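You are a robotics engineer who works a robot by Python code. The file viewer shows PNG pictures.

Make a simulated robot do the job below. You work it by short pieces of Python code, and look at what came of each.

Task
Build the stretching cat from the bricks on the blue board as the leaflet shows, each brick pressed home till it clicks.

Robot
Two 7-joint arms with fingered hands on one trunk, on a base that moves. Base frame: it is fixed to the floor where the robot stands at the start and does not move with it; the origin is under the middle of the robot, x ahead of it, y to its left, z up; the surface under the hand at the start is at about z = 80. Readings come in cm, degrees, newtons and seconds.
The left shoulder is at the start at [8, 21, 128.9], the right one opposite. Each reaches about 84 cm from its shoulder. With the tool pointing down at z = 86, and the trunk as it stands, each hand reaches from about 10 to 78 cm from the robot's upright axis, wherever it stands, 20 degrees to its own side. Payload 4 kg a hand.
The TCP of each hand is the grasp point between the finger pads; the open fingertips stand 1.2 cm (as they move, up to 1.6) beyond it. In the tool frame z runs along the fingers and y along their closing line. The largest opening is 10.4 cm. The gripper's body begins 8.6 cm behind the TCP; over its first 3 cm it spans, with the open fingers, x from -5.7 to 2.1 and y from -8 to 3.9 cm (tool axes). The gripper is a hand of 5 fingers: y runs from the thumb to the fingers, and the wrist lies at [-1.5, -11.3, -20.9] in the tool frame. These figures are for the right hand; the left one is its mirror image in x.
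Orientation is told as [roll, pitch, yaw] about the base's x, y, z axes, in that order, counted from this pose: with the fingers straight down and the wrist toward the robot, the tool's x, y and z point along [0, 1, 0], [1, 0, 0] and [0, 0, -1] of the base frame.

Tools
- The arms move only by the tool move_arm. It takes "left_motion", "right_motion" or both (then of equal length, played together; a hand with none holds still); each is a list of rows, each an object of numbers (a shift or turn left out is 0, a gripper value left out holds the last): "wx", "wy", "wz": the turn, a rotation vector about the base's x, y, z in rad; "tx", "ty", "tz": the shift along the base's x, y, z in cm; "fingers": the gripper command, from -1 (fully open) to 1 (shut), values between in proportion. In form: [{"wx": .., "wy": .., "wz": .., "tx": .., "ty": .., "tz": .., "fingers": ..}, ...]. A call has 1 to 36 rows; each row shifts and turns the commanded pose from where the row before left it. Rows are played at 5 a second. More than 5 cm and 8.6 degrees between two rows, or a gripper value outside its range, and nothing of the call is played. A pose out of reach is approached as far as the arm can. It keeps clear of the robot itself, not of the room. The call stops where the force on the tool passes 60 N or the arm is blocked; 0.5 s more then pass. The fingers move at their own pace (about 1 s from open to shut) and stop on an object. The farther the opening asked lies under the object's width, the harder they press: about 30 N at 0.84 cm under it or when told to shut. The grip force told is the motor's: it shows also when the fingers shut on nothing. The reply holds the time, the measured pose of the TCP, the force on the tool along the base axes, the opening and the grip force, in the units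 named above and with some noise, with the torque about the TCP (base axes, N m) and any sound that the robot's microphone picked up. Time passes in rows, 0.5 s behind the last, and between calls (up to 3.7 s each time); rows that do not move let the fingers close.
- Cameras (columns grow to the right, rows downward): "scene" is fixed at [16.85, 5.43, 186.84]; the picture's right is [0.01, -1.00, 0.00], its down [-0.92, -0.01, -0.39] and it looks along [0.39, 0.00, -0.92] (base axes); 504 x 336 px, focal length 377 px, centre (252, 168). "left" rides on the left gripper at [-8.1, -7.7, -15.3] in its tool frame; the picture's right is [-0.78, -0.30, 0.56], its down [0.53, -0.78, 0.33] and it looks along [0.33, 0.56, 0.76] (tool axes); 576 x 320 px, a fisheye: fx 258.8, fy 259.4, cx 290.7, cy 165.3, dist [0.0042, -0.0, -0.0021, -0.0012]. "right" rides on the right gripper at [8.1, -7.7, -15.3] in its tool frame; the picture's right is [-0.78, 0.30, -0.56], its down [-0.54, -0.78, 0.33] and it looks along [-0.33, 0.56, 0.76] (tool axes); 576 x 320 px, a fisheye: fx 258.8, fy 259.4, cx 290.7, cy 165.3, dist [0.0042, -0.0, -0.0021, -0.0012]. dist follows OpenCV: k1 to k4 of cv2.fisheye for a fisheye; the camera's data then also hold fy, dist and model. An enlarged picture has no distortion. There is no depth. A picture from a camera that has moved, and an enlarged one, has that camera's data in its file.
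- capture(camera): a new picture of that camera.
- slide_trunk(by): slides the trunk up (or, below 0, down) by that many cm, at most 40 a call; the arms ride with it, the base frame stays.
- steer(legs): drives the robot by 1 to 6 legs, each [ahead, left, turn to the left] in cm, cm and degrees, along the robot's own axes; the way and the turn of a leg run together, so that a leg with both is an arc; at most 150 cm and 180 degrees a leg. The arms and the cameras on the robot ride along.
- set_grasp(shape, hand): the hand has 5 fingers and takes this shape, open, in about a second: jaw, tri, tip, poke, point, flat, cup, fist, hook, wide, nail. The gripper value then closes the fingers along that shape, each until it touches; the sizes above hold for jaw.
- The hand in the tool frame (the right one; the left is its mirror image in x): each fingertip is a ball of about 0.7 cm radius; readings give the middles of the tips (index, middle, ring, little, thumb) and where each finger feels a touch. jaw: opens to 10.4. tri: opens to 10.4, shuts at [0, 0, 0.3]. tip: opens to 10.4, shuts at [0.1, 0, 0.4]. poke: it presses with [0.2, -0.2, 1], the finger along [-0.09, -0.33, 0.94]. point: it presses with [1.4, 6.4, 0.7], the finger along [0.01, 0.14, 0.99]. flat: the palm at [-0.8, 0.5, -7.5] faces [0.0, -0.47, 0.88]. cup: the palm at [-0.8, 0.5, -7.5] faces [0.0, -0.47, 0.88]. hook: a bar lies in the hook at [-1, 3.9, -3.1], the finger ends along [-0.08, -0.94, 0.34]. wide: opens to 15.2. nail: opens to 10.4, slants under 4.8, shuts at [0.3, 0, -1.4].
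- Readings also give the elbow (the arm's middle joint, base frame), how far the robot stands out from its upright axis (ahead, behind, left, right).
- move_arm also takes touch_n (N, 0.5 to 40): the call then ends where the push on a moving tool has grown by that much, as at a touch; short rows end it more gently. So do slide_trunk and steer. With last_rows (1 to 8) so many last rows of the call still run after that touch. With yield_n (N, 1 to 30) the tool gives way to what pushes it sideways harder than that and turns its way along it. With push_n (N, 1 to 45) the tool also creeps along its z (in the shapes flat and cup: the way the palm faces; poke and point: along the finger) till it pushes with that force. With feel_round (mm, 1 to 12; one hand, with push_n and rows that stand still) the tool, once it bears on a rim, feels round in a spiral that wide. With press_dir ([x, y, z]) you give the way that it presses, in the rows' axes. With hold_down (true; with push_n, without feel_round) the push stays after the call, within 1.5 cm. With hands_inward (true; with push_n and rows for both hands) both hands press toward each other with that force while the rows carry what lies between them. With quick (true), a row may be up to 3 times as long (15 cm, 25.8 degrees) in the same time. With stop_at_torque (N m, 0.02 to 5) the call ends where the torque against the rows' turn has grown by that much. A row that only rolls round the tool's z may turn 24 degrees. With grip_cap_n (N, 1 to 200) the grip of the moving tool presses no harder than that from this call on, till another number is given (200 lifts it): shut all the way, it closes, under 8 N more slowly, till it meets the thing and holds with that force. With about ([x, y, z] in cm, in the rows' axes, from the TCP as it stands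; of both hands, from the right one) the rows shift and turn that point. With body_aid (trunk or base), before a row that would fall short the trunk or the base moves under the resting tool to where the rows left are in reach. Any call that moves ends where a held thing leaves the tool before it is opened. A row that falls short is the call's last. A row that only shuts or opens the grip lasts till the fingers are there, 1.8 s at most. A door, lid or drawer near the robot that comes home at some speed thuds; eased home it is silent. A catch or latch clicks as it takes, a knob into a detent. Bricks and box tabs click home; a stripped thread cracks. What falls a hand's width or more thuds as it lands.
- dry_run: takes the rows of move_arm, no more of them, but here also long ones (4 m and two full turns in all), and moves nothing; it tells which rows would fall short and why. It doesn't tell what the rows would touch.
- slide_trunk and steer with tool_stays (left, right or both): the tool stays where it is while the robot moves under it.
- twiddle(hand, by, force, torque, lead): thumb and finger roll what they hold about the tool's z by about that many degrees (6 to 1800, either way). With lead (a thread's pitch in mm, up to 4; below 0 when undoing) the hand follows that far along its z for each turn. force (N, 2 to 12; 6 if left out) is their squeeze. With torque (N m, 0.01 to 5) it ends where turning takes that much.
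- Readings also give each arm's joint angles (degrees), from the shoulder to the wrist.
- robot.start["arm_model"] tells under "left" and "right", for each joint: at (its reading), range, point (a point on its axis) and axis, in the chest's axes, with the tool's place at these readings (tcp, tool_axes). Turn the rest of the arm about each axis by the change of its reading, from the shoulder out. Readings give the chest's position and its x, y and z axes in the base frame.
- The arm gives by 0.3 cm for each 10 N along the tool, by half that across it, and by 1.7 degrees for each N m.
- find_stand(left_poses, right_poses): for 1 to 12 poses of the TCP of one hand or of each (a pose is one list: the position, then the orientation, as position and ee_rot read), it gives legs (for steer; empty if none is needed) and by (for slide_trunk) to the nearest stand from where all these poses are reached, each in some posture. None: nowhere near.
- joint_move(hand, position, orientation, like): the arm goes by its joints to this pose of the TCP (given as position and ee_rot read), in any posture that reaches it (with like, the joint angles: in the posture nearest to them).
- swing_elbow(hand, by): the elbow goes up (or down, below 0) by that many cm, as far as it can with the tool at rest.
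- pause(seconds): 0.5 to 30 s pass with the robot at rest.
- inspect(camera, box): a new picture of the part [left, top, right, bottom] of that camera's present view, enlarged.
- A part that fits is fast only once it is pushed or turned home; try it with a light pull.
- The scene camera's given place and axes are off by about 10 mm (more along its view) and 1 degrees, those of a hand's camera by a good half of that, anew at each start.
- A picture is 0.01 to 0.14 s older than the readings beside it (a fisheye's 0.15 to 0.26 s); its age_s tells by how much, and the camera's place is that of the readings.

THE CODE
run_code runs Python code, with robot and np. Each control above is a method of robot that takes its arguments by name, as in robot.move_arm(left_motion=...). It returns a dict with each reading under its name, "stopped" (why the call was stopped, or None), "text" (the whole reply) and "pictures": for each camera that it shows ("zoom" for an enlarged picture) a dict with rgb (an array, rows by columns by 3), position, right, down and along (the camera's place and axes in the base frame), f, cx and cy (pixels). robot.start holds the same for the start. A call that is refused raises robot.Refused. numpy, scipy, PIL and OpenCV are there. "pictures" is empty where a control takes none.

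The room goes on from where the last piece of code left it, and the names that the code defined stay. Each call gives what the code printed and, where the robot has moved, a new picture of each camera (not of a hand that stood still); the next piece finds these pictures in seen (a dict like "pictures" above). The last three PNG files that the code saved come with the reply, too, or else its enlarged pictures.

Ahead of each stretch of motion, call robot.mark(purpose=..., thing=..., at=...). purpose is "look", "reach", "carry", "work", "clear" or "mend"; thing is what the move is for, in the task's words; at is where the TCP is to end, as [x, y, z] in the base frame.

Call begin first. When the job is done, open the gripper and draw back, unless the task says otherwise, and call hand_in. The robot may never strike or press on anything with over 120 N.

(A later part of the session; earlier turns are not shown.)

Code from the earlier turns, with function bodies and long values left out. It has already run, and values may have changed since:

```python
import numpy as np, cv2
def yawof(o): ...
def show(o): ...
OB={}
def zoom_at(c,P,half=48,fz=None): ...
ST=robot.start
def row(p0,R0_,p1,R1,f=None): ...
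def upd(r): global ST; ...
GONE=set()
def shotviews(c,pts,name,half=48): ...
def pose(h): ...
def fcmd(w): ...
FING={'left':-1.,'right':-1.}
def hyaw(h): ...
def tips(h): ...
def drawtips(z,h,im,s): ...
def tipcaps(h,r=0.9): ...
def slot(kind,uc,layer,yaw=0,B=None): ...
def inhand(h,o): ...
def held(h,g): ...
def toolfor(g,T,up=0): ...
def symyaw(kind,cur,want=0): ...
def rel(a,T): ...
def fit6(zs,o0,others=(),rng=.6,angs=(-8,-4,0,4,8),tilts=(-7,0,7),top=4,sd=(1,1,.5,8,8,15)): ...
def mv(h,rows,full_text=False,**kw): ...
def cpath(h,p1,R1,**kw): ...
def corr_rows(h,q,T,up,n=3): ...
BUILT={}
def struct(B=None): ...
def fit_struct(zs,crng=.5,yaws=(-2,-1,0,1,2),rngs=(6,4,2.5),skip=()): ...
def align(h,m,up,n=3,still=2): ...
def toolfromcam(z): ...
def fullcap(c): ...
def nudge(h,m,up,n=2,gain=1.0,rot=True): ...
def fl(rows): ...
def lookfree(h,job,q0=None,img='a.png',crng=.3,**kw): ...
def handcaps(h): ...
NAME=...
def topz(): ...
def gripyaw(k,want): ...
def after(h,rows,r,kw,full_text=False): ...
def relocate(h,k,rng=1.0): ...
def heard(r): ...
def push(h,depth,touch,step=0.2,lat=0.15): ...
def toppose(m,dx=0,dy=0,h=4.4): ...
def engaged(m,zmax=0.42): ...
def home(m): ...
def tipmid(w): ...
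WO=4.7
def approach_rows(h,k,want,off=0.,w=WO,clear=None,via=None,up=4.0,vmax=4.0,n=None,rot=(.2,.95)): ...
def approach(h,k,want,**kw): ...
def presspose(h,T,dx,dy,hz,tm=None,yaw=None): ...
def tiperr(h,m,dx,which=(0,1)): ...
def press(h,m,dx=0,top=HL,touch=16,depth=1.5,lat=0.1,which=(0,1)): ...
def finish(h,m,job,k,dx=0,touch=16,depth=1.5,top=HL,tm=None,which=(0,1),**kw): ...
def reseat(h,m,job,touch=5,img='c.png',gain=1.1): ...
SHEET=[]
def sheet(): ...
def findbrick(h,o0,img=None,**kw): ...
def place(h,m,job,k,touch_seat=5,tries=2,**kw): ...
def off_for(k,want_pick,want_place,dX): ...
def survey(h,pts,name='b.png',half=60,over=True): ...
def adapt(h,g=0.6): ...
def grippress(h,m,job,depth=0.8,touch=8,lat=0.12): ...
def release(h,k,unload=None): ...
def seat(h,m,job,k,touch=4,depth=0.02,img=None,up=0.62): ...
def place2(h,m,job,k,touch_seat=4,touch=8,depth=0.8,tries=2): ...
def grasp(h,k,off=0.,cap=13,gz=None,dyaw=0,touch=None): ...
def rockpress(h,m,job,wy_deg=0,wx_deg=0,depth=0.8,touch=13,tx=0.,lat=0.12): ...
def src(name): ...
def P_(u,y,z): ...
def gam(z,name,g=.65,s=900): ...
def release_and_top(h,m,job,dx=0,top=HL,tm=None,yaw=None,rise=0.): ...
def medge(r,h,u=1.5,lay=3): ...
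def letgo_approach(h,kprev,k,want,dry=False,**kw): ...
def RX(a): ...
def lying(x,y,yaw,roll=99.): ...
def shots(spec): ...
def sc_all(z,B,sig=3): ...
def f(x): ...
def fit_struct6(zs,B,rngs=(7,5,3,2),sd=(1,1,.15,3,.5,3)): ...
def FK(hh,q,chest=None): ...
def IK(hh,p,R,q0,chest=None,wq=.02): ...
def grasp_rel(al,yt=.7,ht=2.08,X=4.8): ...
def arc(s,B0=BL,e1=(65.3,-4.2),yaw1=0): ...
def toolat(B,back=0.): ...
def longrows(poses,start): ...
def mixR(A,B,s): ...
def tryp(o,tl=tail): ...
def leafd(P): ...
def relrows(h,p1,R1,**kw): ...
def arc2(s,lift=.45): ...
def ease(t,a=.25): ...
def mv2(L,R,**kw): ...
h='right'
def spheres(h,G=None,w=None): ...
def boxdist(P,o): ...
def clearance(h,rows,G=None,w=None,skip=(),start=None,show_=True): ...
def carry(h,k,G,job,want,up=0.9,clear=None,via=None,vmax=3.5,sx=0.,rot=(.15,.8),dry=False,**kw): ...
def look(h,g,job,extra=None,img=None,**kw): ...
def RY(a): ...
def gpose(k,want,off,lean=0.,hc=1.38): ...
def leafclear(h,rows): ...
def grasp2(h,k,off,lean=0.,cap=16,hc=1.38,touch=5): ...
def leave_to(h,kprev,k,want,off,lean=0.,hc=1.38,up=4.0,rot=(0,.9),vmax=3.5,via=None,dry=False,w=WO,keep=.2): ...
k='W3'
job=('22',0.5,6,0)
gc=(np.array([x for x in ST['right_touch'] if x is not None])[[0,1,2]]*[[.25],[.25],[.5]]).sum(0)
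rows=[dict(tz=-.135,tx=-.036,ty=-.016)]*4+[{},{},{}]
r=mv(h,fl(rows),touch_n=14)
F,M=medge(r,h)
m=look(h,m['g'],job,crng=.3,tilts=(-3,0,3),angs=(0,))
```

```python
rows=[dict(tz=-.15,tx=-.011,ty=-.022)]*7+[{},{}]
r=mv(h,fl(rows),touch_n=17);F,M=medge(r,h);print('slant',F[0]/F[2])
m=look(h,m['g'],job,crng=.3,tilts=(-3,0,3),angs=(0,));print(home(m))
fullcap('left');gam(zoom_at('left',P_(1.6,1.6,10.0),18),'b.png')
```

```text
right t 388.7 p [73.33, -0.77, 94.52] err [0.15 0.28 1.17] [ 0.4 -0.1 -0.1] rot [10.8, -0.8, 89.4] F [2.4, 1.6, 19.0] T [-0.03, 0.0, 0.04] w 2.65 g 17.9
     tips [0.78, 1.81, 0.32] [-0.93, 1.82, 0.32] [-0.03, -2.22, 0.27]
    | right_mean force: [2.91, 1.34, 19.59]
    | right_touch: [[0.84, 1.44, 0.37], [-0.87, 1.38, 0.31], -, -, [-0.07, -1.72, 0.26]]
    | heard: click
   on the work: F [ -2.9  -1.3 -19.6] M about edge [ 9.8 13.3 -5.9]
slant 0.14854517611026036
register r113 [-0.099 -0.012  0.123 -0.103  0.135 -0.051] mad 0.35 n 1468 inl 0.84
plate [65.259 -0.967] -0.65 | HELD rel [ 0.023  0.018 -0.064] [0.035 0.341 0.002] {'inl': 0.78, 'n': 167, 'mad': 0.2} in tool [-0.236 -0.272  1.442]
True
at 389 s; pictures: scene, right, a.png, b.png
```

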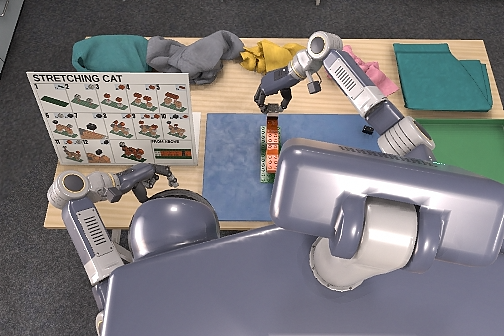

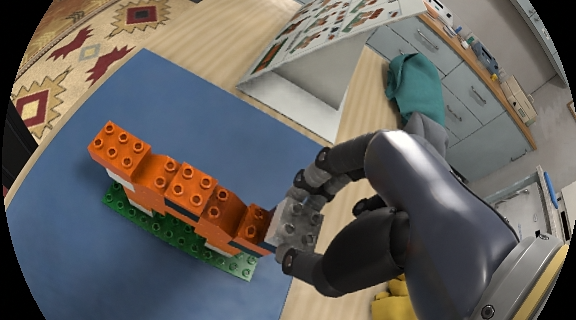

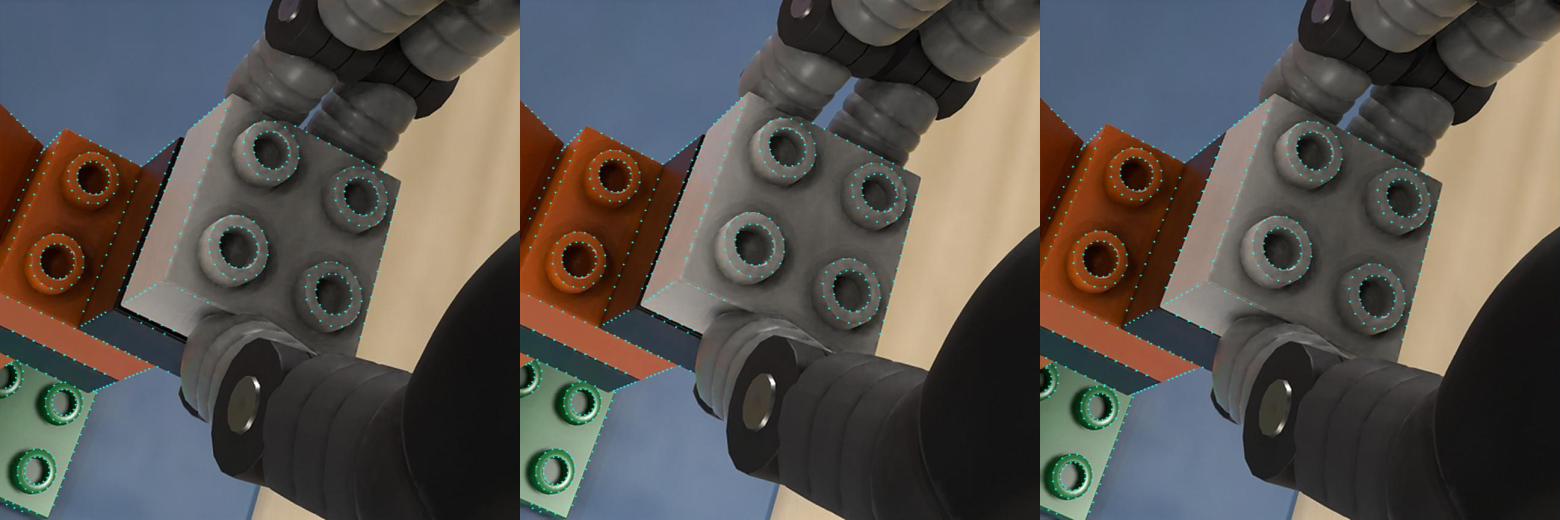

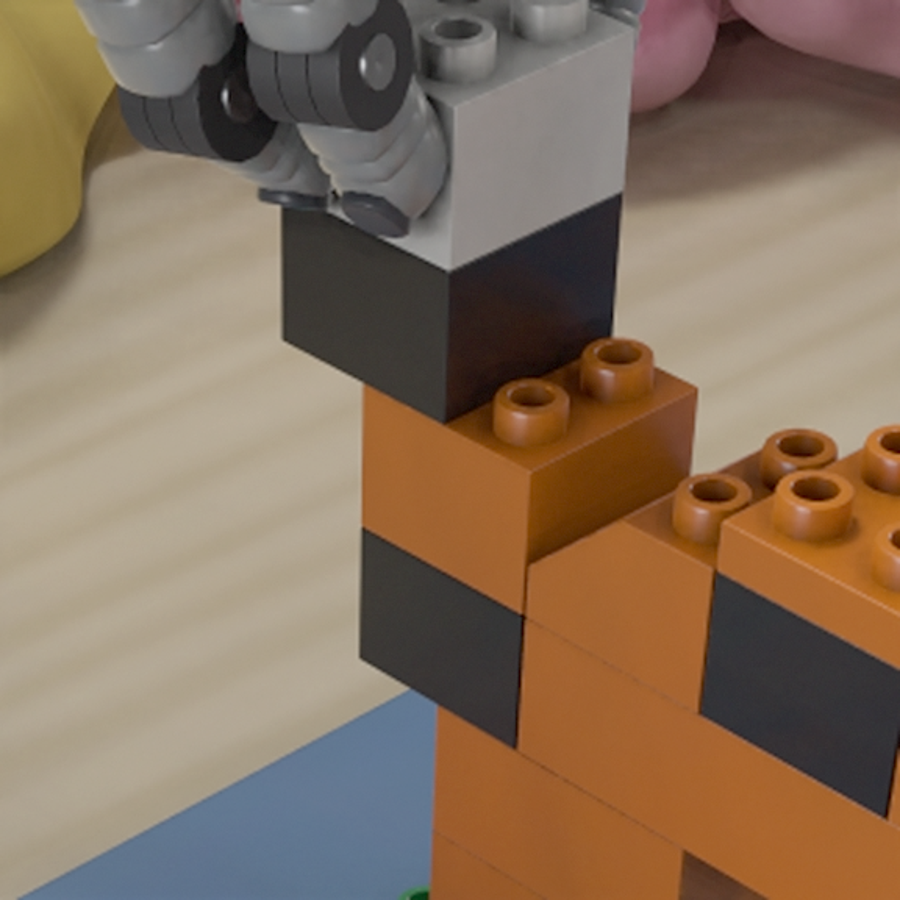

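```python
BUILT['W3']=job
k='S3';job=('sl',10.5,5,180)
print(show(OB[k]),gripyaw(k,66))
# the slope falls toward its own +x; placed with yaw 180 that is the near end. Grip 0.1 toward the high end.
off=-0.1
print('slope +x at placing yaw',yawof(OB[k])+90-gripyaw(k,66))
SHEET.clear();ok=leave_to(h,'W3',k,66,off,lean=-10,hc=1.25,keep=.3);print(ok,show(OB[k]))
fullcap('left');gam(zoom_at('left',P_(1.6,1.6,10.0),18),'b.png')
```

```text
sl t=[ 50.6   -31.093  80.763] rpy=[  0.    0.  156.1] 66.10068712720212
slope +x at placing yaw 180.0
clear: 0.4W3 0.4W3 1.0W3 1.6W3 2.1W3 2.1W3 2.2W3 2.7W3 4.8W3 7.1W3 8.6PL 10.5PL 11.0S3 8.3S3 6.2S3 4.9S3 3.6S3 2.8S3 2.5S3 2.5S3
20 every row is in reach
  right t 390.4 p [73.17, -0.74, 94.07] err [-0.12  0.15 -0.05] [-0.1  0.2  0.1] rot [11.1, -0.3, 89.6] F [-0.4, 0.0, 0.3] T [0.01, 0.0, -0.01] w 4.72 g 0.0
     tips [0.87, 3.02, 0.35] [-0.92, 3.1, 0.31] [-0.03, -3.23, 0.35]
  right t 395.3 p [50.59, -31.01, 86.55] err [-0.04  0.1   0.16] [-0.   0.   0.1] rot [-10.0, 0.0, 66.2] F [0.0, 0.0, 0.5] T [-0.04, 0.0, 0.0] w 4.75 g 0.1
     tips [0.87, 3.02, 0.35] [-0.92, 3.1, 0.31] [-0.03, -3.23, 0.35]
found sl t=[ 50.726 -31.192  80.763] rpy=[  0.     0.   156.18] 0.71 {'inl': 0.88, 'n': 155, 'mad': 0.43}
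moved by [ 0.13 -0.1   0.  ] 0.1
True sl t=[ 50.638 -31.122  80.763] rpy=[  0.     0.   156.18]
at 395 s; pictures: scene, right, a.png, b.png
```

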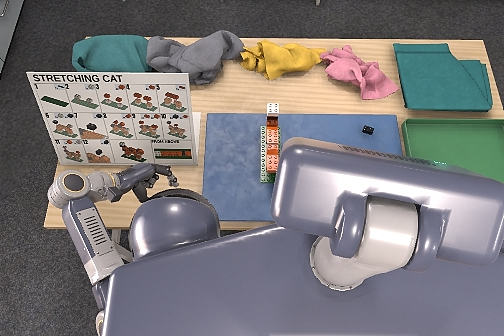

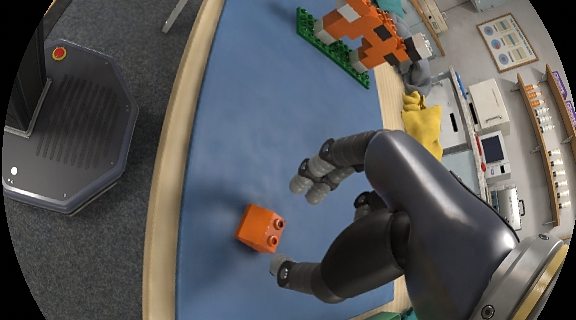

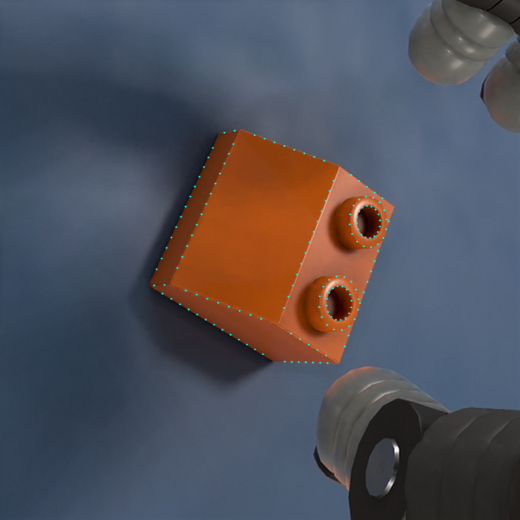

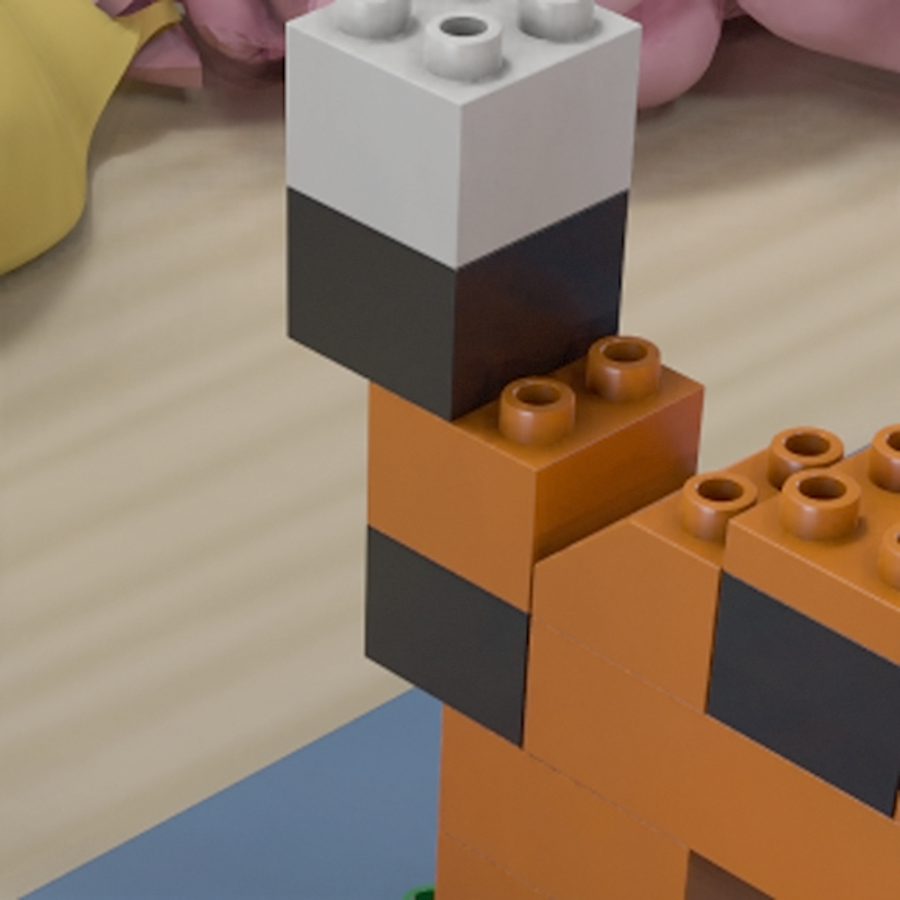

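```python
adapt(h,.6);off=-0.2;o=OB[k];g,Rg_=gpose(k,66,off,-10,1.18)
robot.mark(purpose='reach',thing=NAME['S'],at=g.tolist())
r=mv(h,cpath(h,g,Rg_,via=[g+[0,0,2.5]],n=5,rot=(0,.5))+[{},{}],touch_n=5)
q,info,z=findbrick(h,o,rng=.5,yaws=(-2,0,2))
print(((tips(h)[[0,1,4]]-q['t'])@q['R']).round(2))
```

```text
right t 397.6 p [50.69, -31.13, 82.26] err [-0.07  0.05 -0.06] [-0. -0.  0.] rot [-10.0, 0.0, 66.2] F [-0.1, 0.2, 0.1] T [0.0, 0.01, -0.01] w 4.75 g 0.0
     tips [0.87, 3.02, 0.35] [-0.92, 3.1, 0.31] [-0.03, -3.23, 0.35]
    | right_mean force: [-0.27, -0.4, -0.13]
found sl t=[ 50.677 -31.194  80.763] rpy=[  0.    0.  156.2] 0.64 {'inl': 0.87, 'n': 154, 'mad': 0.34}
[[ 0.85 -3.05  0.95]
 [-0.91 -3.14  1.3 ]
 [-0.05  3.2   1.12]]
at 398 s; pictures: scene, right, a.png
```

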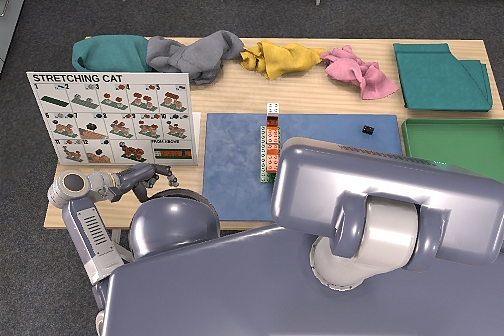

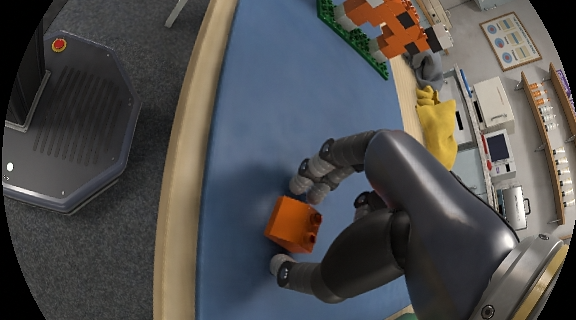

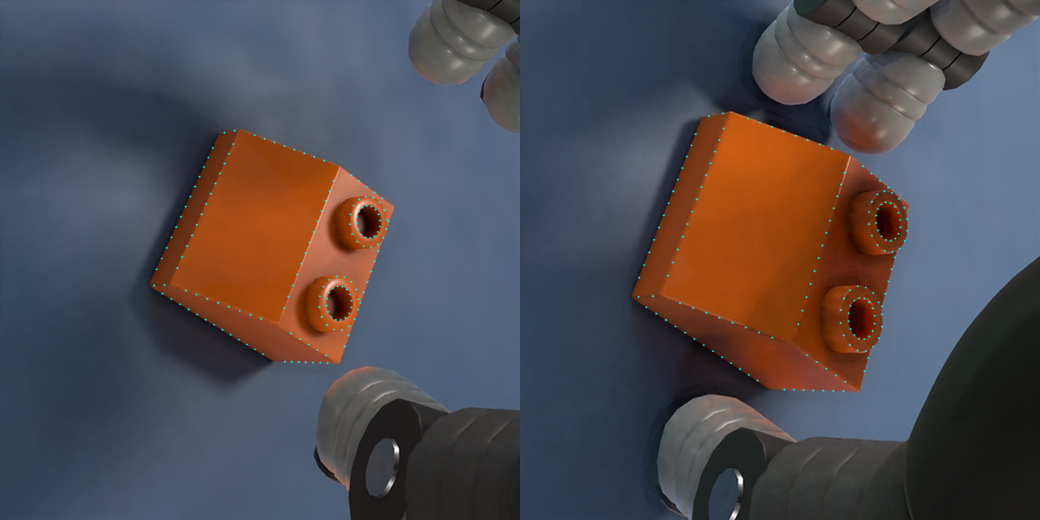

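```python
d=-0.13*q['R'][:,0]
r=mv(h,fl([{'tx':d[0],'ty':d[1],'fingers':1.0},{'fingers':1.0}]),grip_cap_n=18);GONE.add(k);p,R=pose(h)
t=(q['t']-p)@R;t[1]=-.25;G=dict(kind='sl',t=t,R=R.T@q['R']);print(t)
SHEET.clear();m=carry(h,k,G,job,90,up=1.05,rot=(.15,.8))
```

```text
right t 398.5 p [50.8, -31.28, 82.27] err [-0.08 -0.05 -0.05] [-0. -0.  0.] rot [-10.0, 0.0, 66.2] F [0.7, 0.2, 0.3] T [0.02, -0.04, 0.06] w 3.03 g 0.4
     tips [0.91, 2.0, 0.41] [-0.87, 1.96, 0.35] [0.04, -2.47, 0.28]
    | right_touch: [[0.92, 1.37, 0.36], [-0.83, 1.37, 0.4], -, -, [0.12, -1.76, 0.35]]
[ 0.406 -0.25   1.458]
clear: 17.6E 17.8E 18.3E 19.3E 20.3E 20.5T3 17.5T3 14.6T3 11.7T3 8.9T3 6.1T3 3.6T3 2.7T3 2.0T3 1.0T3 0.6T3
16 [57.409 -0.628 93.56 ] every row is in reach
  right t 402.4 p [57.34, -0.53, 93.47] err [-0.07  0.1  -0.09] [-0.2  0.  -0.4] rot [-10.0, 0.2, 89.0] F [-0.4, -0.1, -0.6] T [0.01, -0.03, 0.01] w 2.53 g 17.8
     tips [0.91, 1.89, 0.37] [-0.92, 1.97, 0.44] [0.02, -2.2, 0.37]
    | right_mean force: [0.27, 0.1, -0.09]
    | right_touch: [[0.87, 1.45, 0.37], [-0.99, 1.45, 0.37], -, -, [0.02, -1.79, 0.27]]
register r114 [-0.031 -0.034  0.029 -0.077  0.019 -0.112] mad 0.36 n 1297 inl 0.83
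plate [65.255 -1.015] -0.7 | HELD rel [-0.021 -0.038  0.986] [ 0.538  0.447 -0.091] {'inl': 0.71, 'n': 105, 'mad': 0.29} in tool [ 0.273 -0.299  1.35 ]
at 402 s; pictures: scene, right, a.png
```

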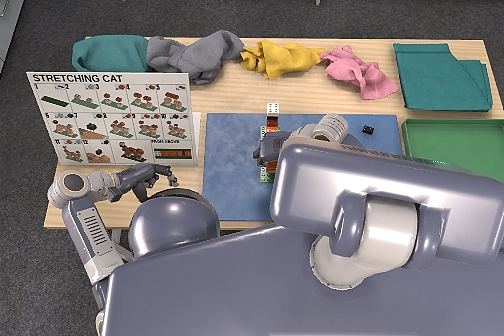

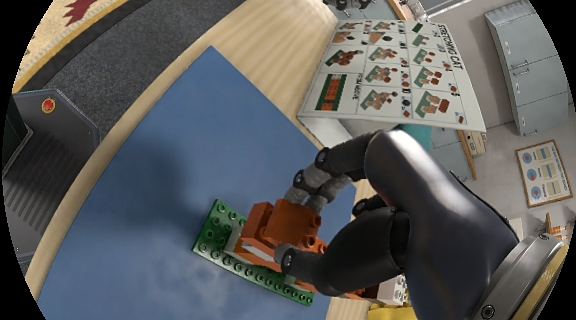

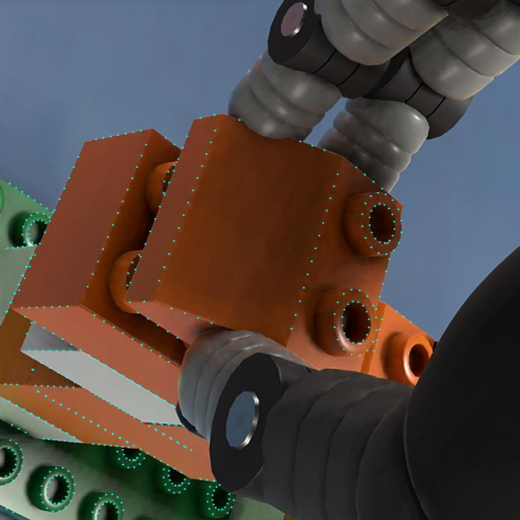

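```python
m=seat(h,m,job,k,touch=1.8,up=0.66,depth=0.2);print(engaged(m),m['click'])
gc=(np.array([x for x in ST['right_touch'] if x is not None])[[0,1,2]]*[[.25],[.25],[.5]]).sum(0);print('grip centre on brick',(gc-m['g']['t'])@m['g']['R'],m['q']['R'][:,0])
```

```text
right t 404.3 p [57.42, -0.6, 92.85] err [0.02 0.08 0.02] [-0.   0.3 -0.2] rot [-9.3, -0.5, 89.2] F [0.1, 0.1, 0.6] T [-0.02, 0.03, -0.01] w 2.52 g 17.7
     tips [0.91, 1.89, 0.37] [-0.92, 1.97, 0.44] [-0.15, -2.16, 0.28]
    | right_touch: [[0.82, 1.4, 0.46], [-0.96, 1.42, 0.43], -, -, [0.04, -1.81, 0.32]]
    | stopped in row 7 (right hand): the force on the tool changed by as much as was asked; the commanded pose now lies on the row's line, as far along as the tool got
register r115 [-0.035 -0.042 -0.022 -0.063  0.059 -0.096] mad 0.33 n 1299 inl 0.83
plate [65.184 -1.008] -0.54 | HELD rel [-0.16  -0.023  0.439] [ 0.194 -0.506  1.438] {'inl': 0.78, 'n': 110, 'mad': 0.29} in tool [ 0.242 -0.302  1.348]
False []
grip centre on brick [-0.088 -0.091  0.996] [-1.    -0.015  0.011]
at 404 s; pictures: scene, right, a.png
```

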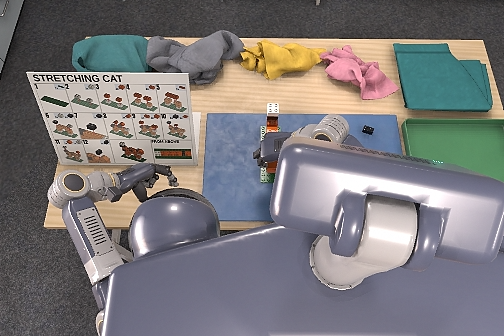

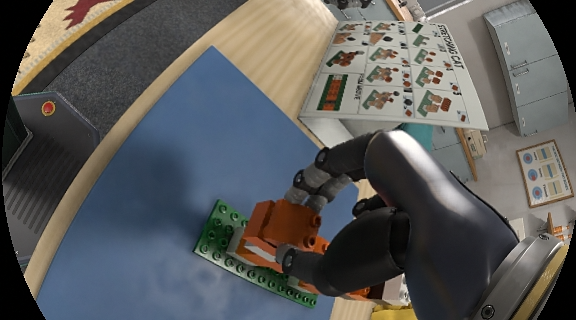

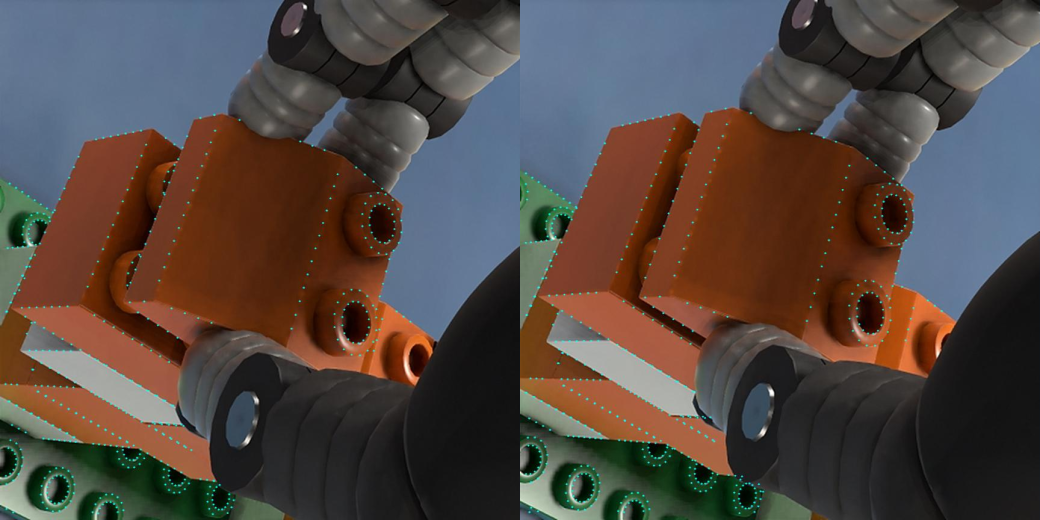

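```python
rows=nudge(h,m,0.49,n=2,gain=1.0)
for x in rows:x['wz']*=.7
r=mv(h,fl(rows+[{}]+[{'tz':-0.1}]*3+[{}]),touch_n=2.0);m=look(h,m['g'],job,crng=.3,tilts=(0,),angs=(-3,0,3));print(engaged(m))
```

```text
right t 406.0 p [57.2, -0.56, 92.9] err [-0.03  0.15  0.02] [0.2 0.5 0.1] rot [-9.6, -0.9, 88.5] F [0.0, -0.4, 0.5] T [-0.03, 0.02, 0.0] w 2.52 g 17.6
     tips [0.91, 1.89, 0.37] [-0.92, 1.97, 0.44] [-0.15, -2.16, 0.28]
    | right_touch: [[0.83, 1.36, 0.42], [-0.94, 1.41, 0.38], -, -, [-0.03, -1.82, 0.33]]
    | stopped in row 6 (right hand): the force on the tool changed by as much as was asked; the commanded pose now lies on the row's line, as far along as the tool got
register r116 [-0.007  0.022  0.048  0.005  0.014  0.055] mad 0.38 n 1282 inl 0.8
plate [65.289 -0.952] -0.7 | HELD rel [0.049 0.016 0.39 ] [-0.054  0.173  0.444] {'inl': 0.78, 'n': 109, 'mad': 0.28} in tool [ 0.224 -0.305  1.348]
True
at 406 s; pictures: scene, a.png
```

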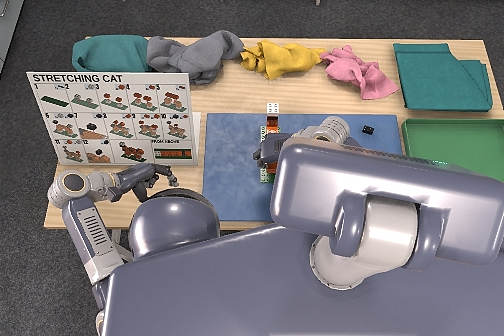

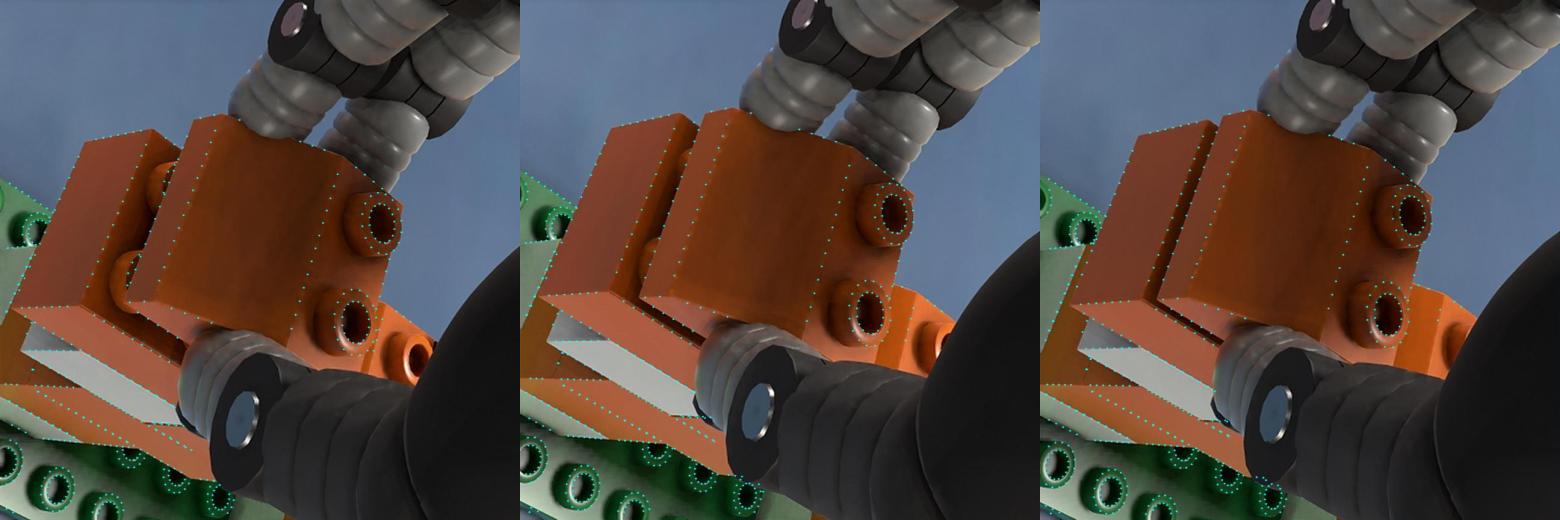

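```python
robot.mark(purpose='work',thing=NAME['S'],at=toolfor(m['g'],m['T'])[0].tolist())
rows=[dict(tz=-.09,tx=.055)]+[dict(tz=-.115,tx=.032,ty=-.014)]*3+[{},{},{}]
r=mv(h,fl(rows),touch_n=14);F,M=medge(r,h,u=9.5);print('slant',F[0]/F[2])
m=look(h,m['g'],job,crng=.3,tilts=(-3,0,3),angs=(0,))
fullcap('left');gam(zoom_at('left',P_(9.6,1.6,9.0),20),'b.png')
```

```text
right t 407.6 p [57.23, -0.51, 92.6] err [-0.15  0.24  0.15] [0.3 0.3 0.2] rot [-9.7, -1.0, 88.6] F [-1.7, -1.5, 6.7] T [-0.05, -0.01, -0.03] w 2.53 g 18.2
     tips [0.83, 1.85, 0.33] [-0.91, 1.91, 0.29] [-0.01, -2.24, 0.29]
    | right_mean force: [-1.64, -0.97, 6.65]
    | right_touch: [[0.77, 1.44, 0.38], [-0.86, 1.46, 0.33], -, -, [-0.03, -1.86, 0.33]]
   on the work: F [ 1.6  1.  -6.6] M about edge [-2.7 -1.1  0.8]
slant -0.24661654135338343
register r117 [ 0.007  0.004  0.05  -0.023 -0.037 -0.009] mad 0.39 n 1265 inl 0.83
plate [65.287 -0.928] -0.76 | HELD rel [0.057 0.016 0.316] [-0.755 -0.24  -0.008] {'inl': 0.74, 'n': 107, 'mad': 0.26} in tool [ 0.274 -0.312  1.281]
at 408 s; pictures: scene, a.png, b.png
```

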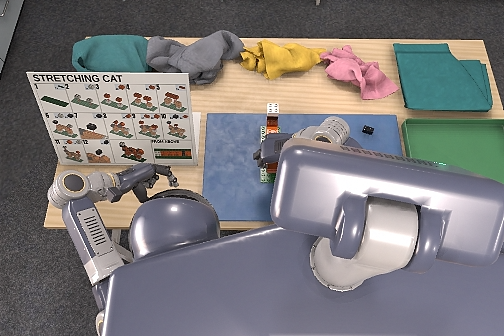

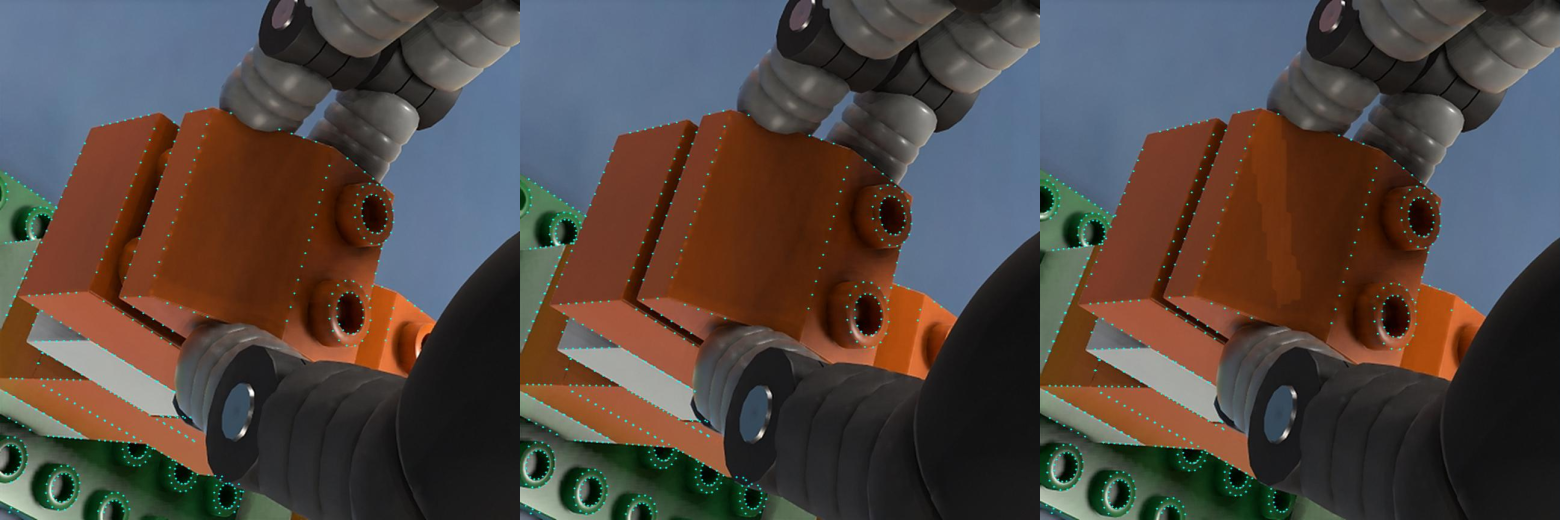

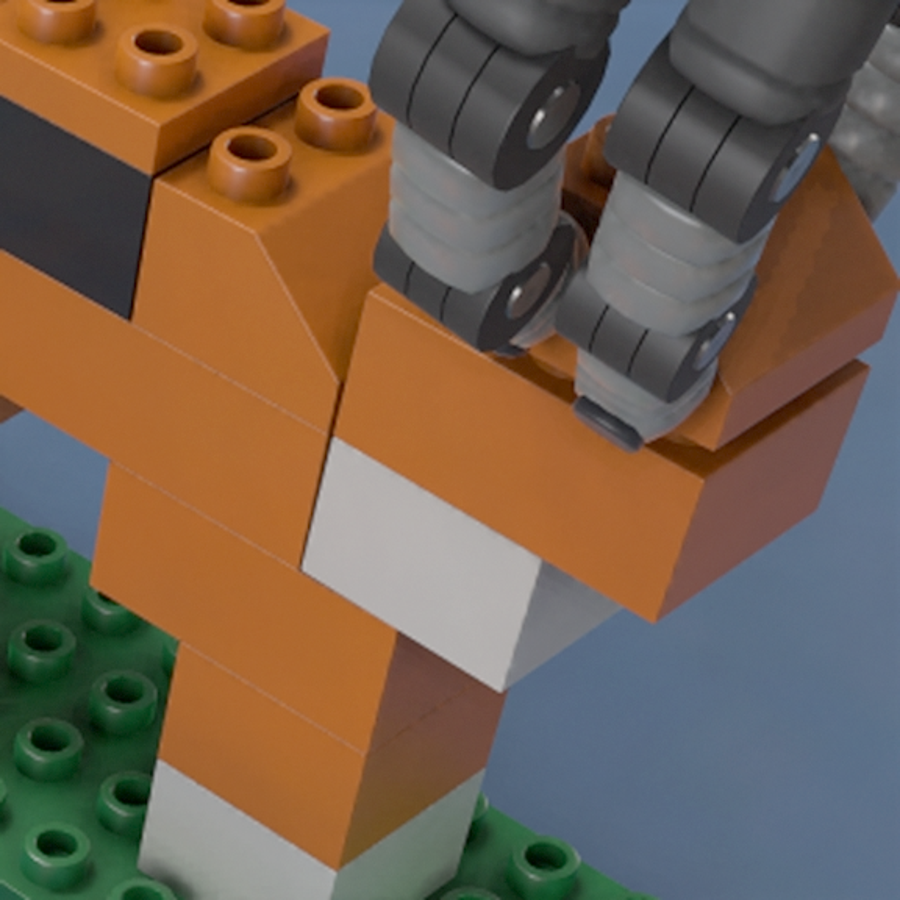

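```python
rows=[dict(tz=-.12,tx=.07,ty=-.03),dict(tz=-.14,tx=.055,ty=-.025)]+[dict(tz=-.145,tx=.04,ty=-.02)]*4+[{},{}]
r=mv(h,fl(rows),touch_n=17);F,M=medge(r,h,u=9.5);print('slant',F[0]/F[2])
m=look(h,m['g'],job,crng=.3,tilts=(-3,0,3),angs=(0,));print(home(m))
fullcap('left');gam(zoom_at('left',P_(9.6,1.6,9.0),20),'b.png')
```

```text
right t 409.5 p [57.42, -0.69, 92.47] err [-0.25  0.19  0.86] [0.6 0.3 0.3] rot [-9.7, -1.3, 88.7] F [-5.0, 0.4, 15.7] T [-0.06, 0.02, 0.03] w 2.61 g 17.7
     tips [0.83, 1.85, 0.33] [-0.91, 1.91, 0.29] [-0.01, -2.24, 0.29]
    | right_mean force: [-5.34, 0.99, 16.0]
    | right_touch: [[0.79, 1.44, 0.4], [-0.86, 1.37, 0.29], -, -, [-0.05, -1.85, 0.33]]
    | heard: click
   on the work: F [  5.3  -1.  -16. ] M about edge [ 8.8  2.9 -2.4]
slant -0.33375
register r118 [-0.011 -0.041 -0.033 -0.049  0.007 -0.109] mad 0.35 n 1234 inl 0.85
plate [65.255 -1.133] -0.68 | HELD rel [-0.015 -0.011 -0.021] [-0.456  0.451 -0.193] {'inl': 0.75, 'n': 106, 'mad': 0.27} in tool [ 0.286 -0.278  1.216]
True
at 410 s; pictures: scene, right, a.png, b.png
```

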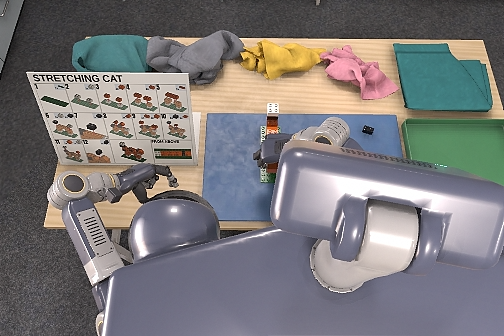

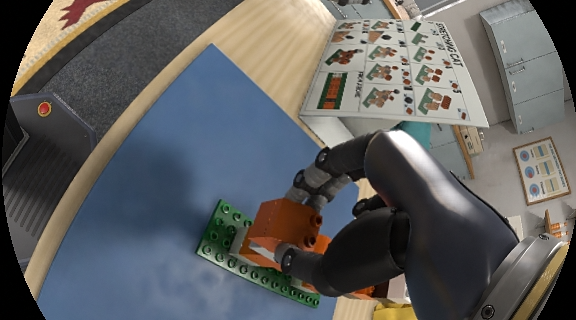

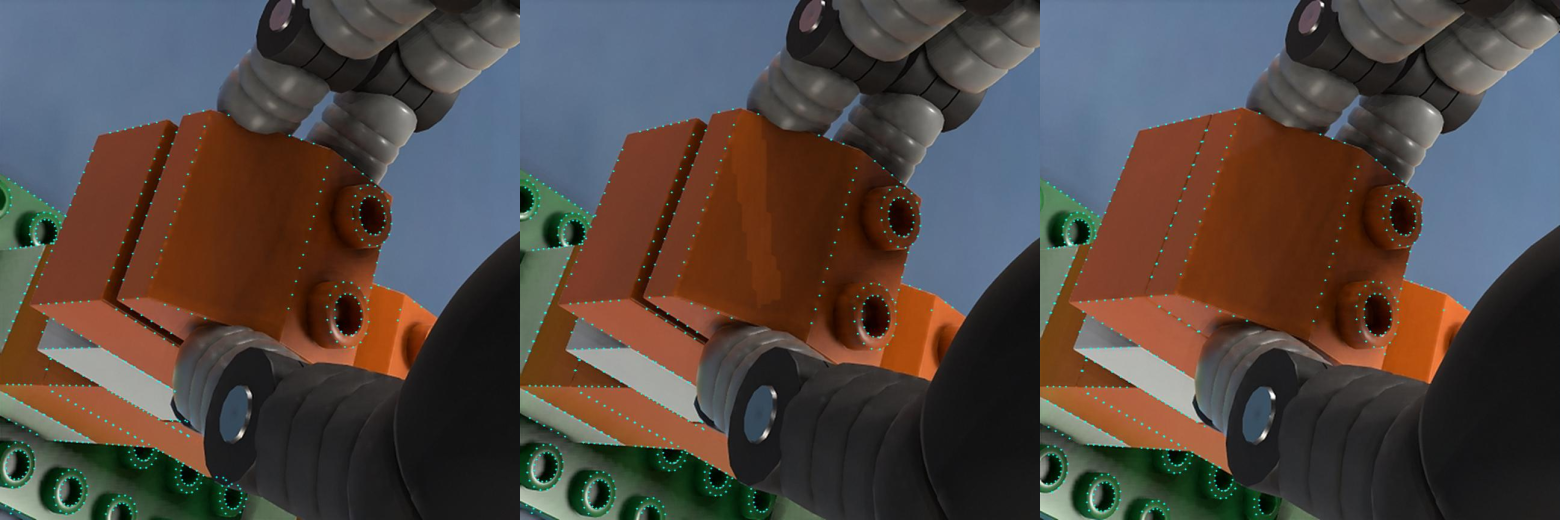

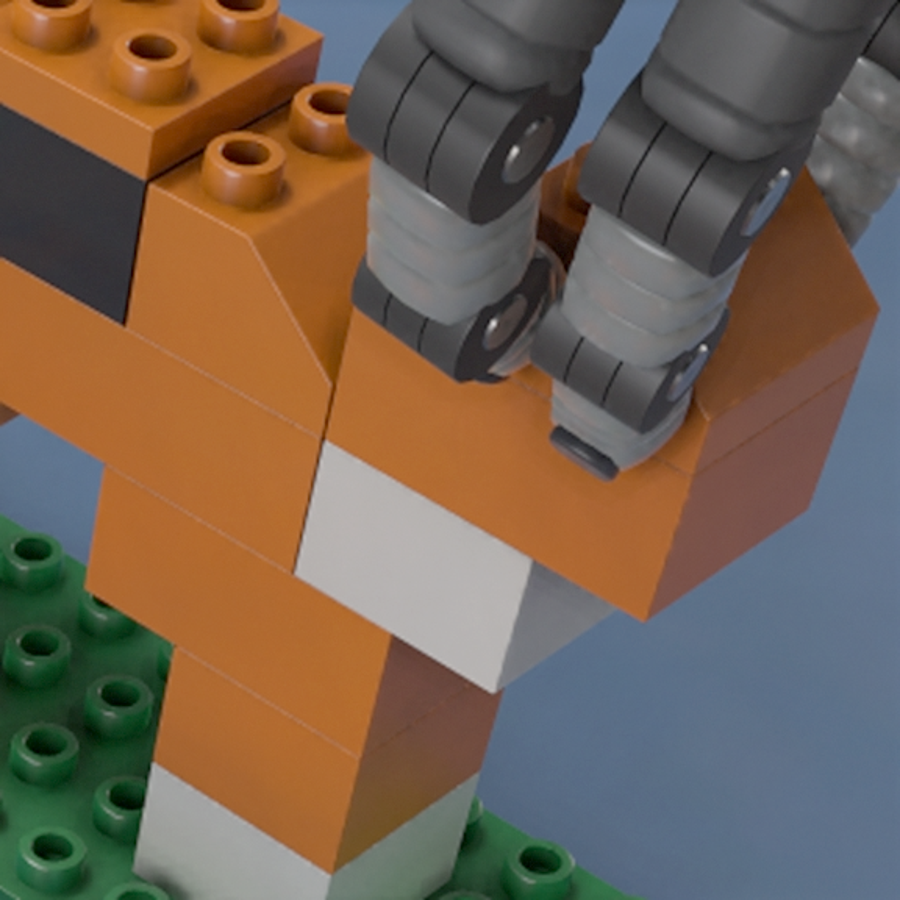

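```python
BUILT['S3']=job
k='E';job=('12',9,5,0);print(show(OB[k]),gripyaw(k,69))
SHEET.clear();ok=leave_to(h,'S3',k,69,0.,lean=0,hc=1.4,keep=.25);print(ok,show(OB[k]))
fullcap('left');gam(zoom_at('left',P_(9.6,1.6,9.0),20),'b.png')
```

```text
12 t=[ 73.337 -31.893  80.763] rpy=[  0.     0.   -21.12] 68.87919649698793
clear: 0.4S3 0.4S3 0.9S3 1.6S3 2.1S3 2.2S3 2.3S3 3.0S3 5.3S3 7.0PL 9.0PL 11.4PL 9.3E 7.1E 5.2E 3.8E 2.9E 2.6E 2.6E
19 every row is in reach
  right t 411.2 p [57.47, -0.71, 92.05] err [ 0.02  0.09 -0.01] [0.2 0.6 0.1] rot [-9.5, -0.9, 88.5] F [1.1, 0.3, -0.7] T [0.0, 0.02, 0.02] w 4.79 g 0.0
     tips [0.96, 3.02, 0.43] [-0.8, 3.11, 0.27] [0.05, -3.33, 0.29]
  right t 415.1 p [73.43, -31.9, 86.51] err [ 0.09 -0.01 -0.03] [0.1 0.4 0. ] rot [0.4, 0.0, 68.9] F [1.0, -0.8, 1.0] T [-0.04, -0.02, -0.04] w 4.77 g 0.2
     tips [0.96, 3.02, 0.43] [-0.8, 3.11, 0.27] [0.05, -3.33, 0.29]
found 12 t=[ 73.471 -32.019  80.763] rpy=[  0.    -0.   -21.02] 0.61 {'inl': 0.71, 'n': 130, 'mad': 0.52}
moved by [ 0.13 -0.13 -0.  ] 0.1
True 12 t=[ 73.377 -31.931  80.763] rpy=[  0.    -0.   -21.02]
at 415 s; pictures: scene, right, a.png, b.png
```

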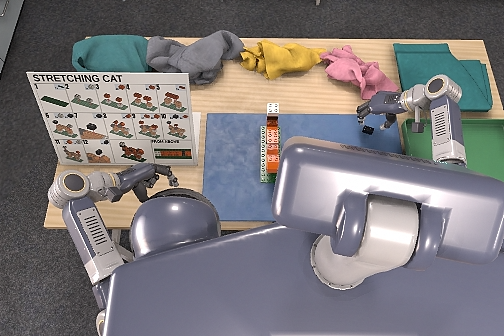

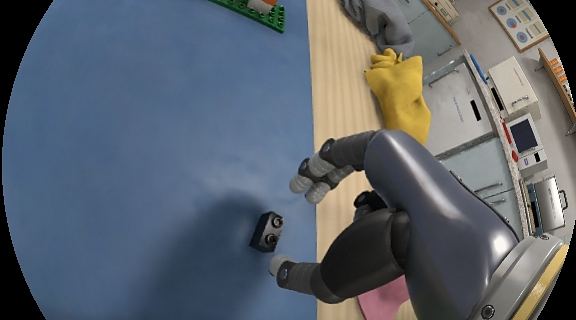

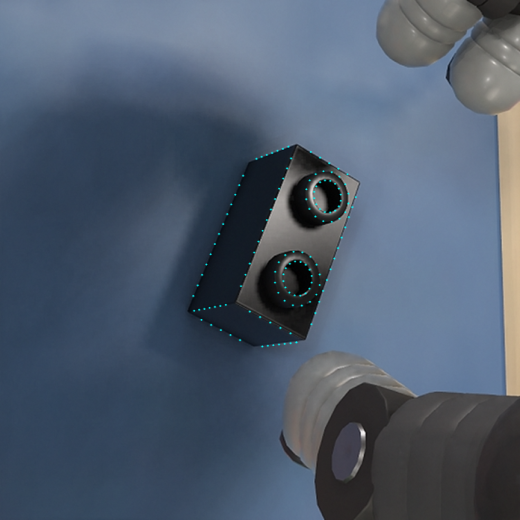

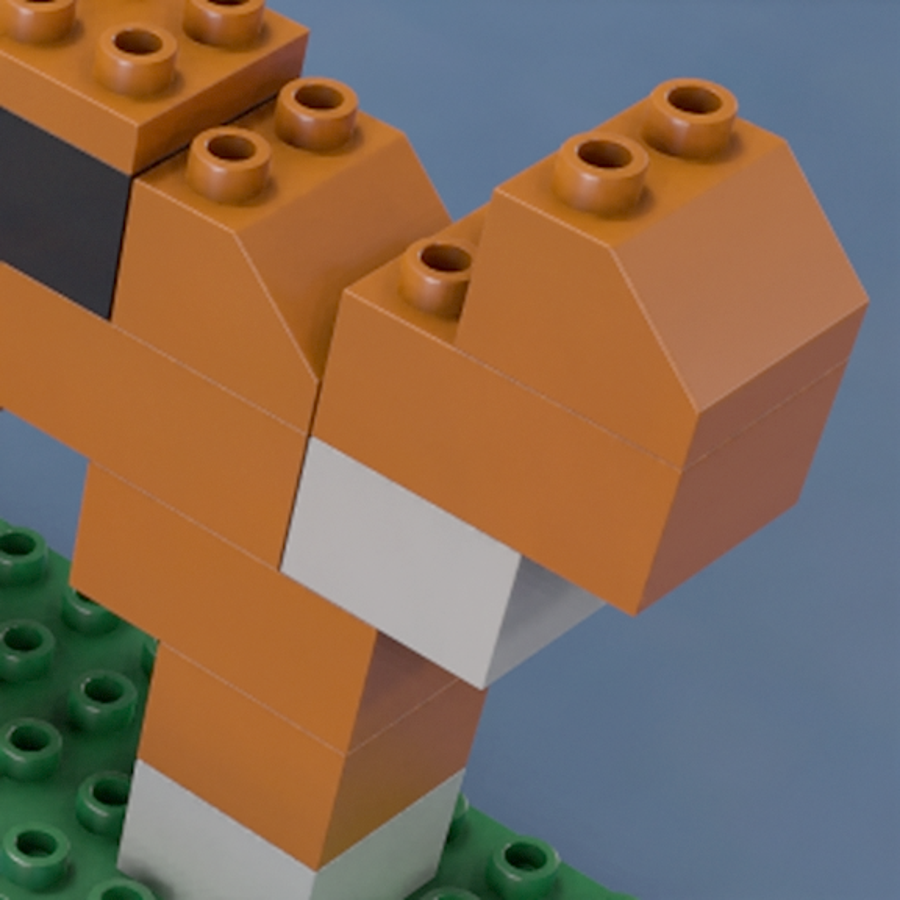

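```python
r=upd(robot.set_grasp(shape='tip',hand='right'));FING[h]=-1.;print(r['right_fingertips'])
adapt(h,.6);o=OB[k];g,Rg_=gpose(k,69,0,0,1.35);g=g+Rg_[:,1]*0.15-Rg_[:,0]*0.05
robot.mark(purpose='reach',thing=NAME['E'],at=g.tolist())
rows=cpath(h,g,Rg_,n=6,rot=(0,.5));rows[0]['fingers']=float(fcmd(WO))
r=mv(h,rows+[{},{}],touch_n=5)
q,info,z=findbrick(h,o,rng=.5,yaws=(-2,0,2))
print(((tips(h)[[0,4]]-q['t'])@q['R']).round(2))
```

```text
[[0.14, 5.76, 0.21], [-0.85, -0.39, -4.3], [-2.48, -0.67, -5.56], [-3.65, -0.85, -6.24], [-0.03, -5.92, 0.18]]
  right t 418.5 p [73.46, -31.73, 82.49] err [-0.02  0.08 -0.  ] [ 0.1 -0.3 -0.3] rot [-0.2, -0.2, 68.7] F [0.6, 1.2, 1.1] T [0.0, -0.02, -0.02] w 4.61 g 0.0
     tips [0.22, 2.96, 0.43] [-0.91, -0.41, -4.65] [-0.06, -3.16, 0.45]
    | right_mean force: [-0.06, 0.02, -0.05]
found 12 t=[ 73.433 -31.979  80.763] rpy=[ -0.     0.   -20.68] 0.54 {'inl': 0.9, 'n': 130, 'mad': 0.38}
[[-0.27  3.15  1.19]
 [-0.03 -2.97  1.17]]
at 418 s; pictures: scene, right, a.png
```

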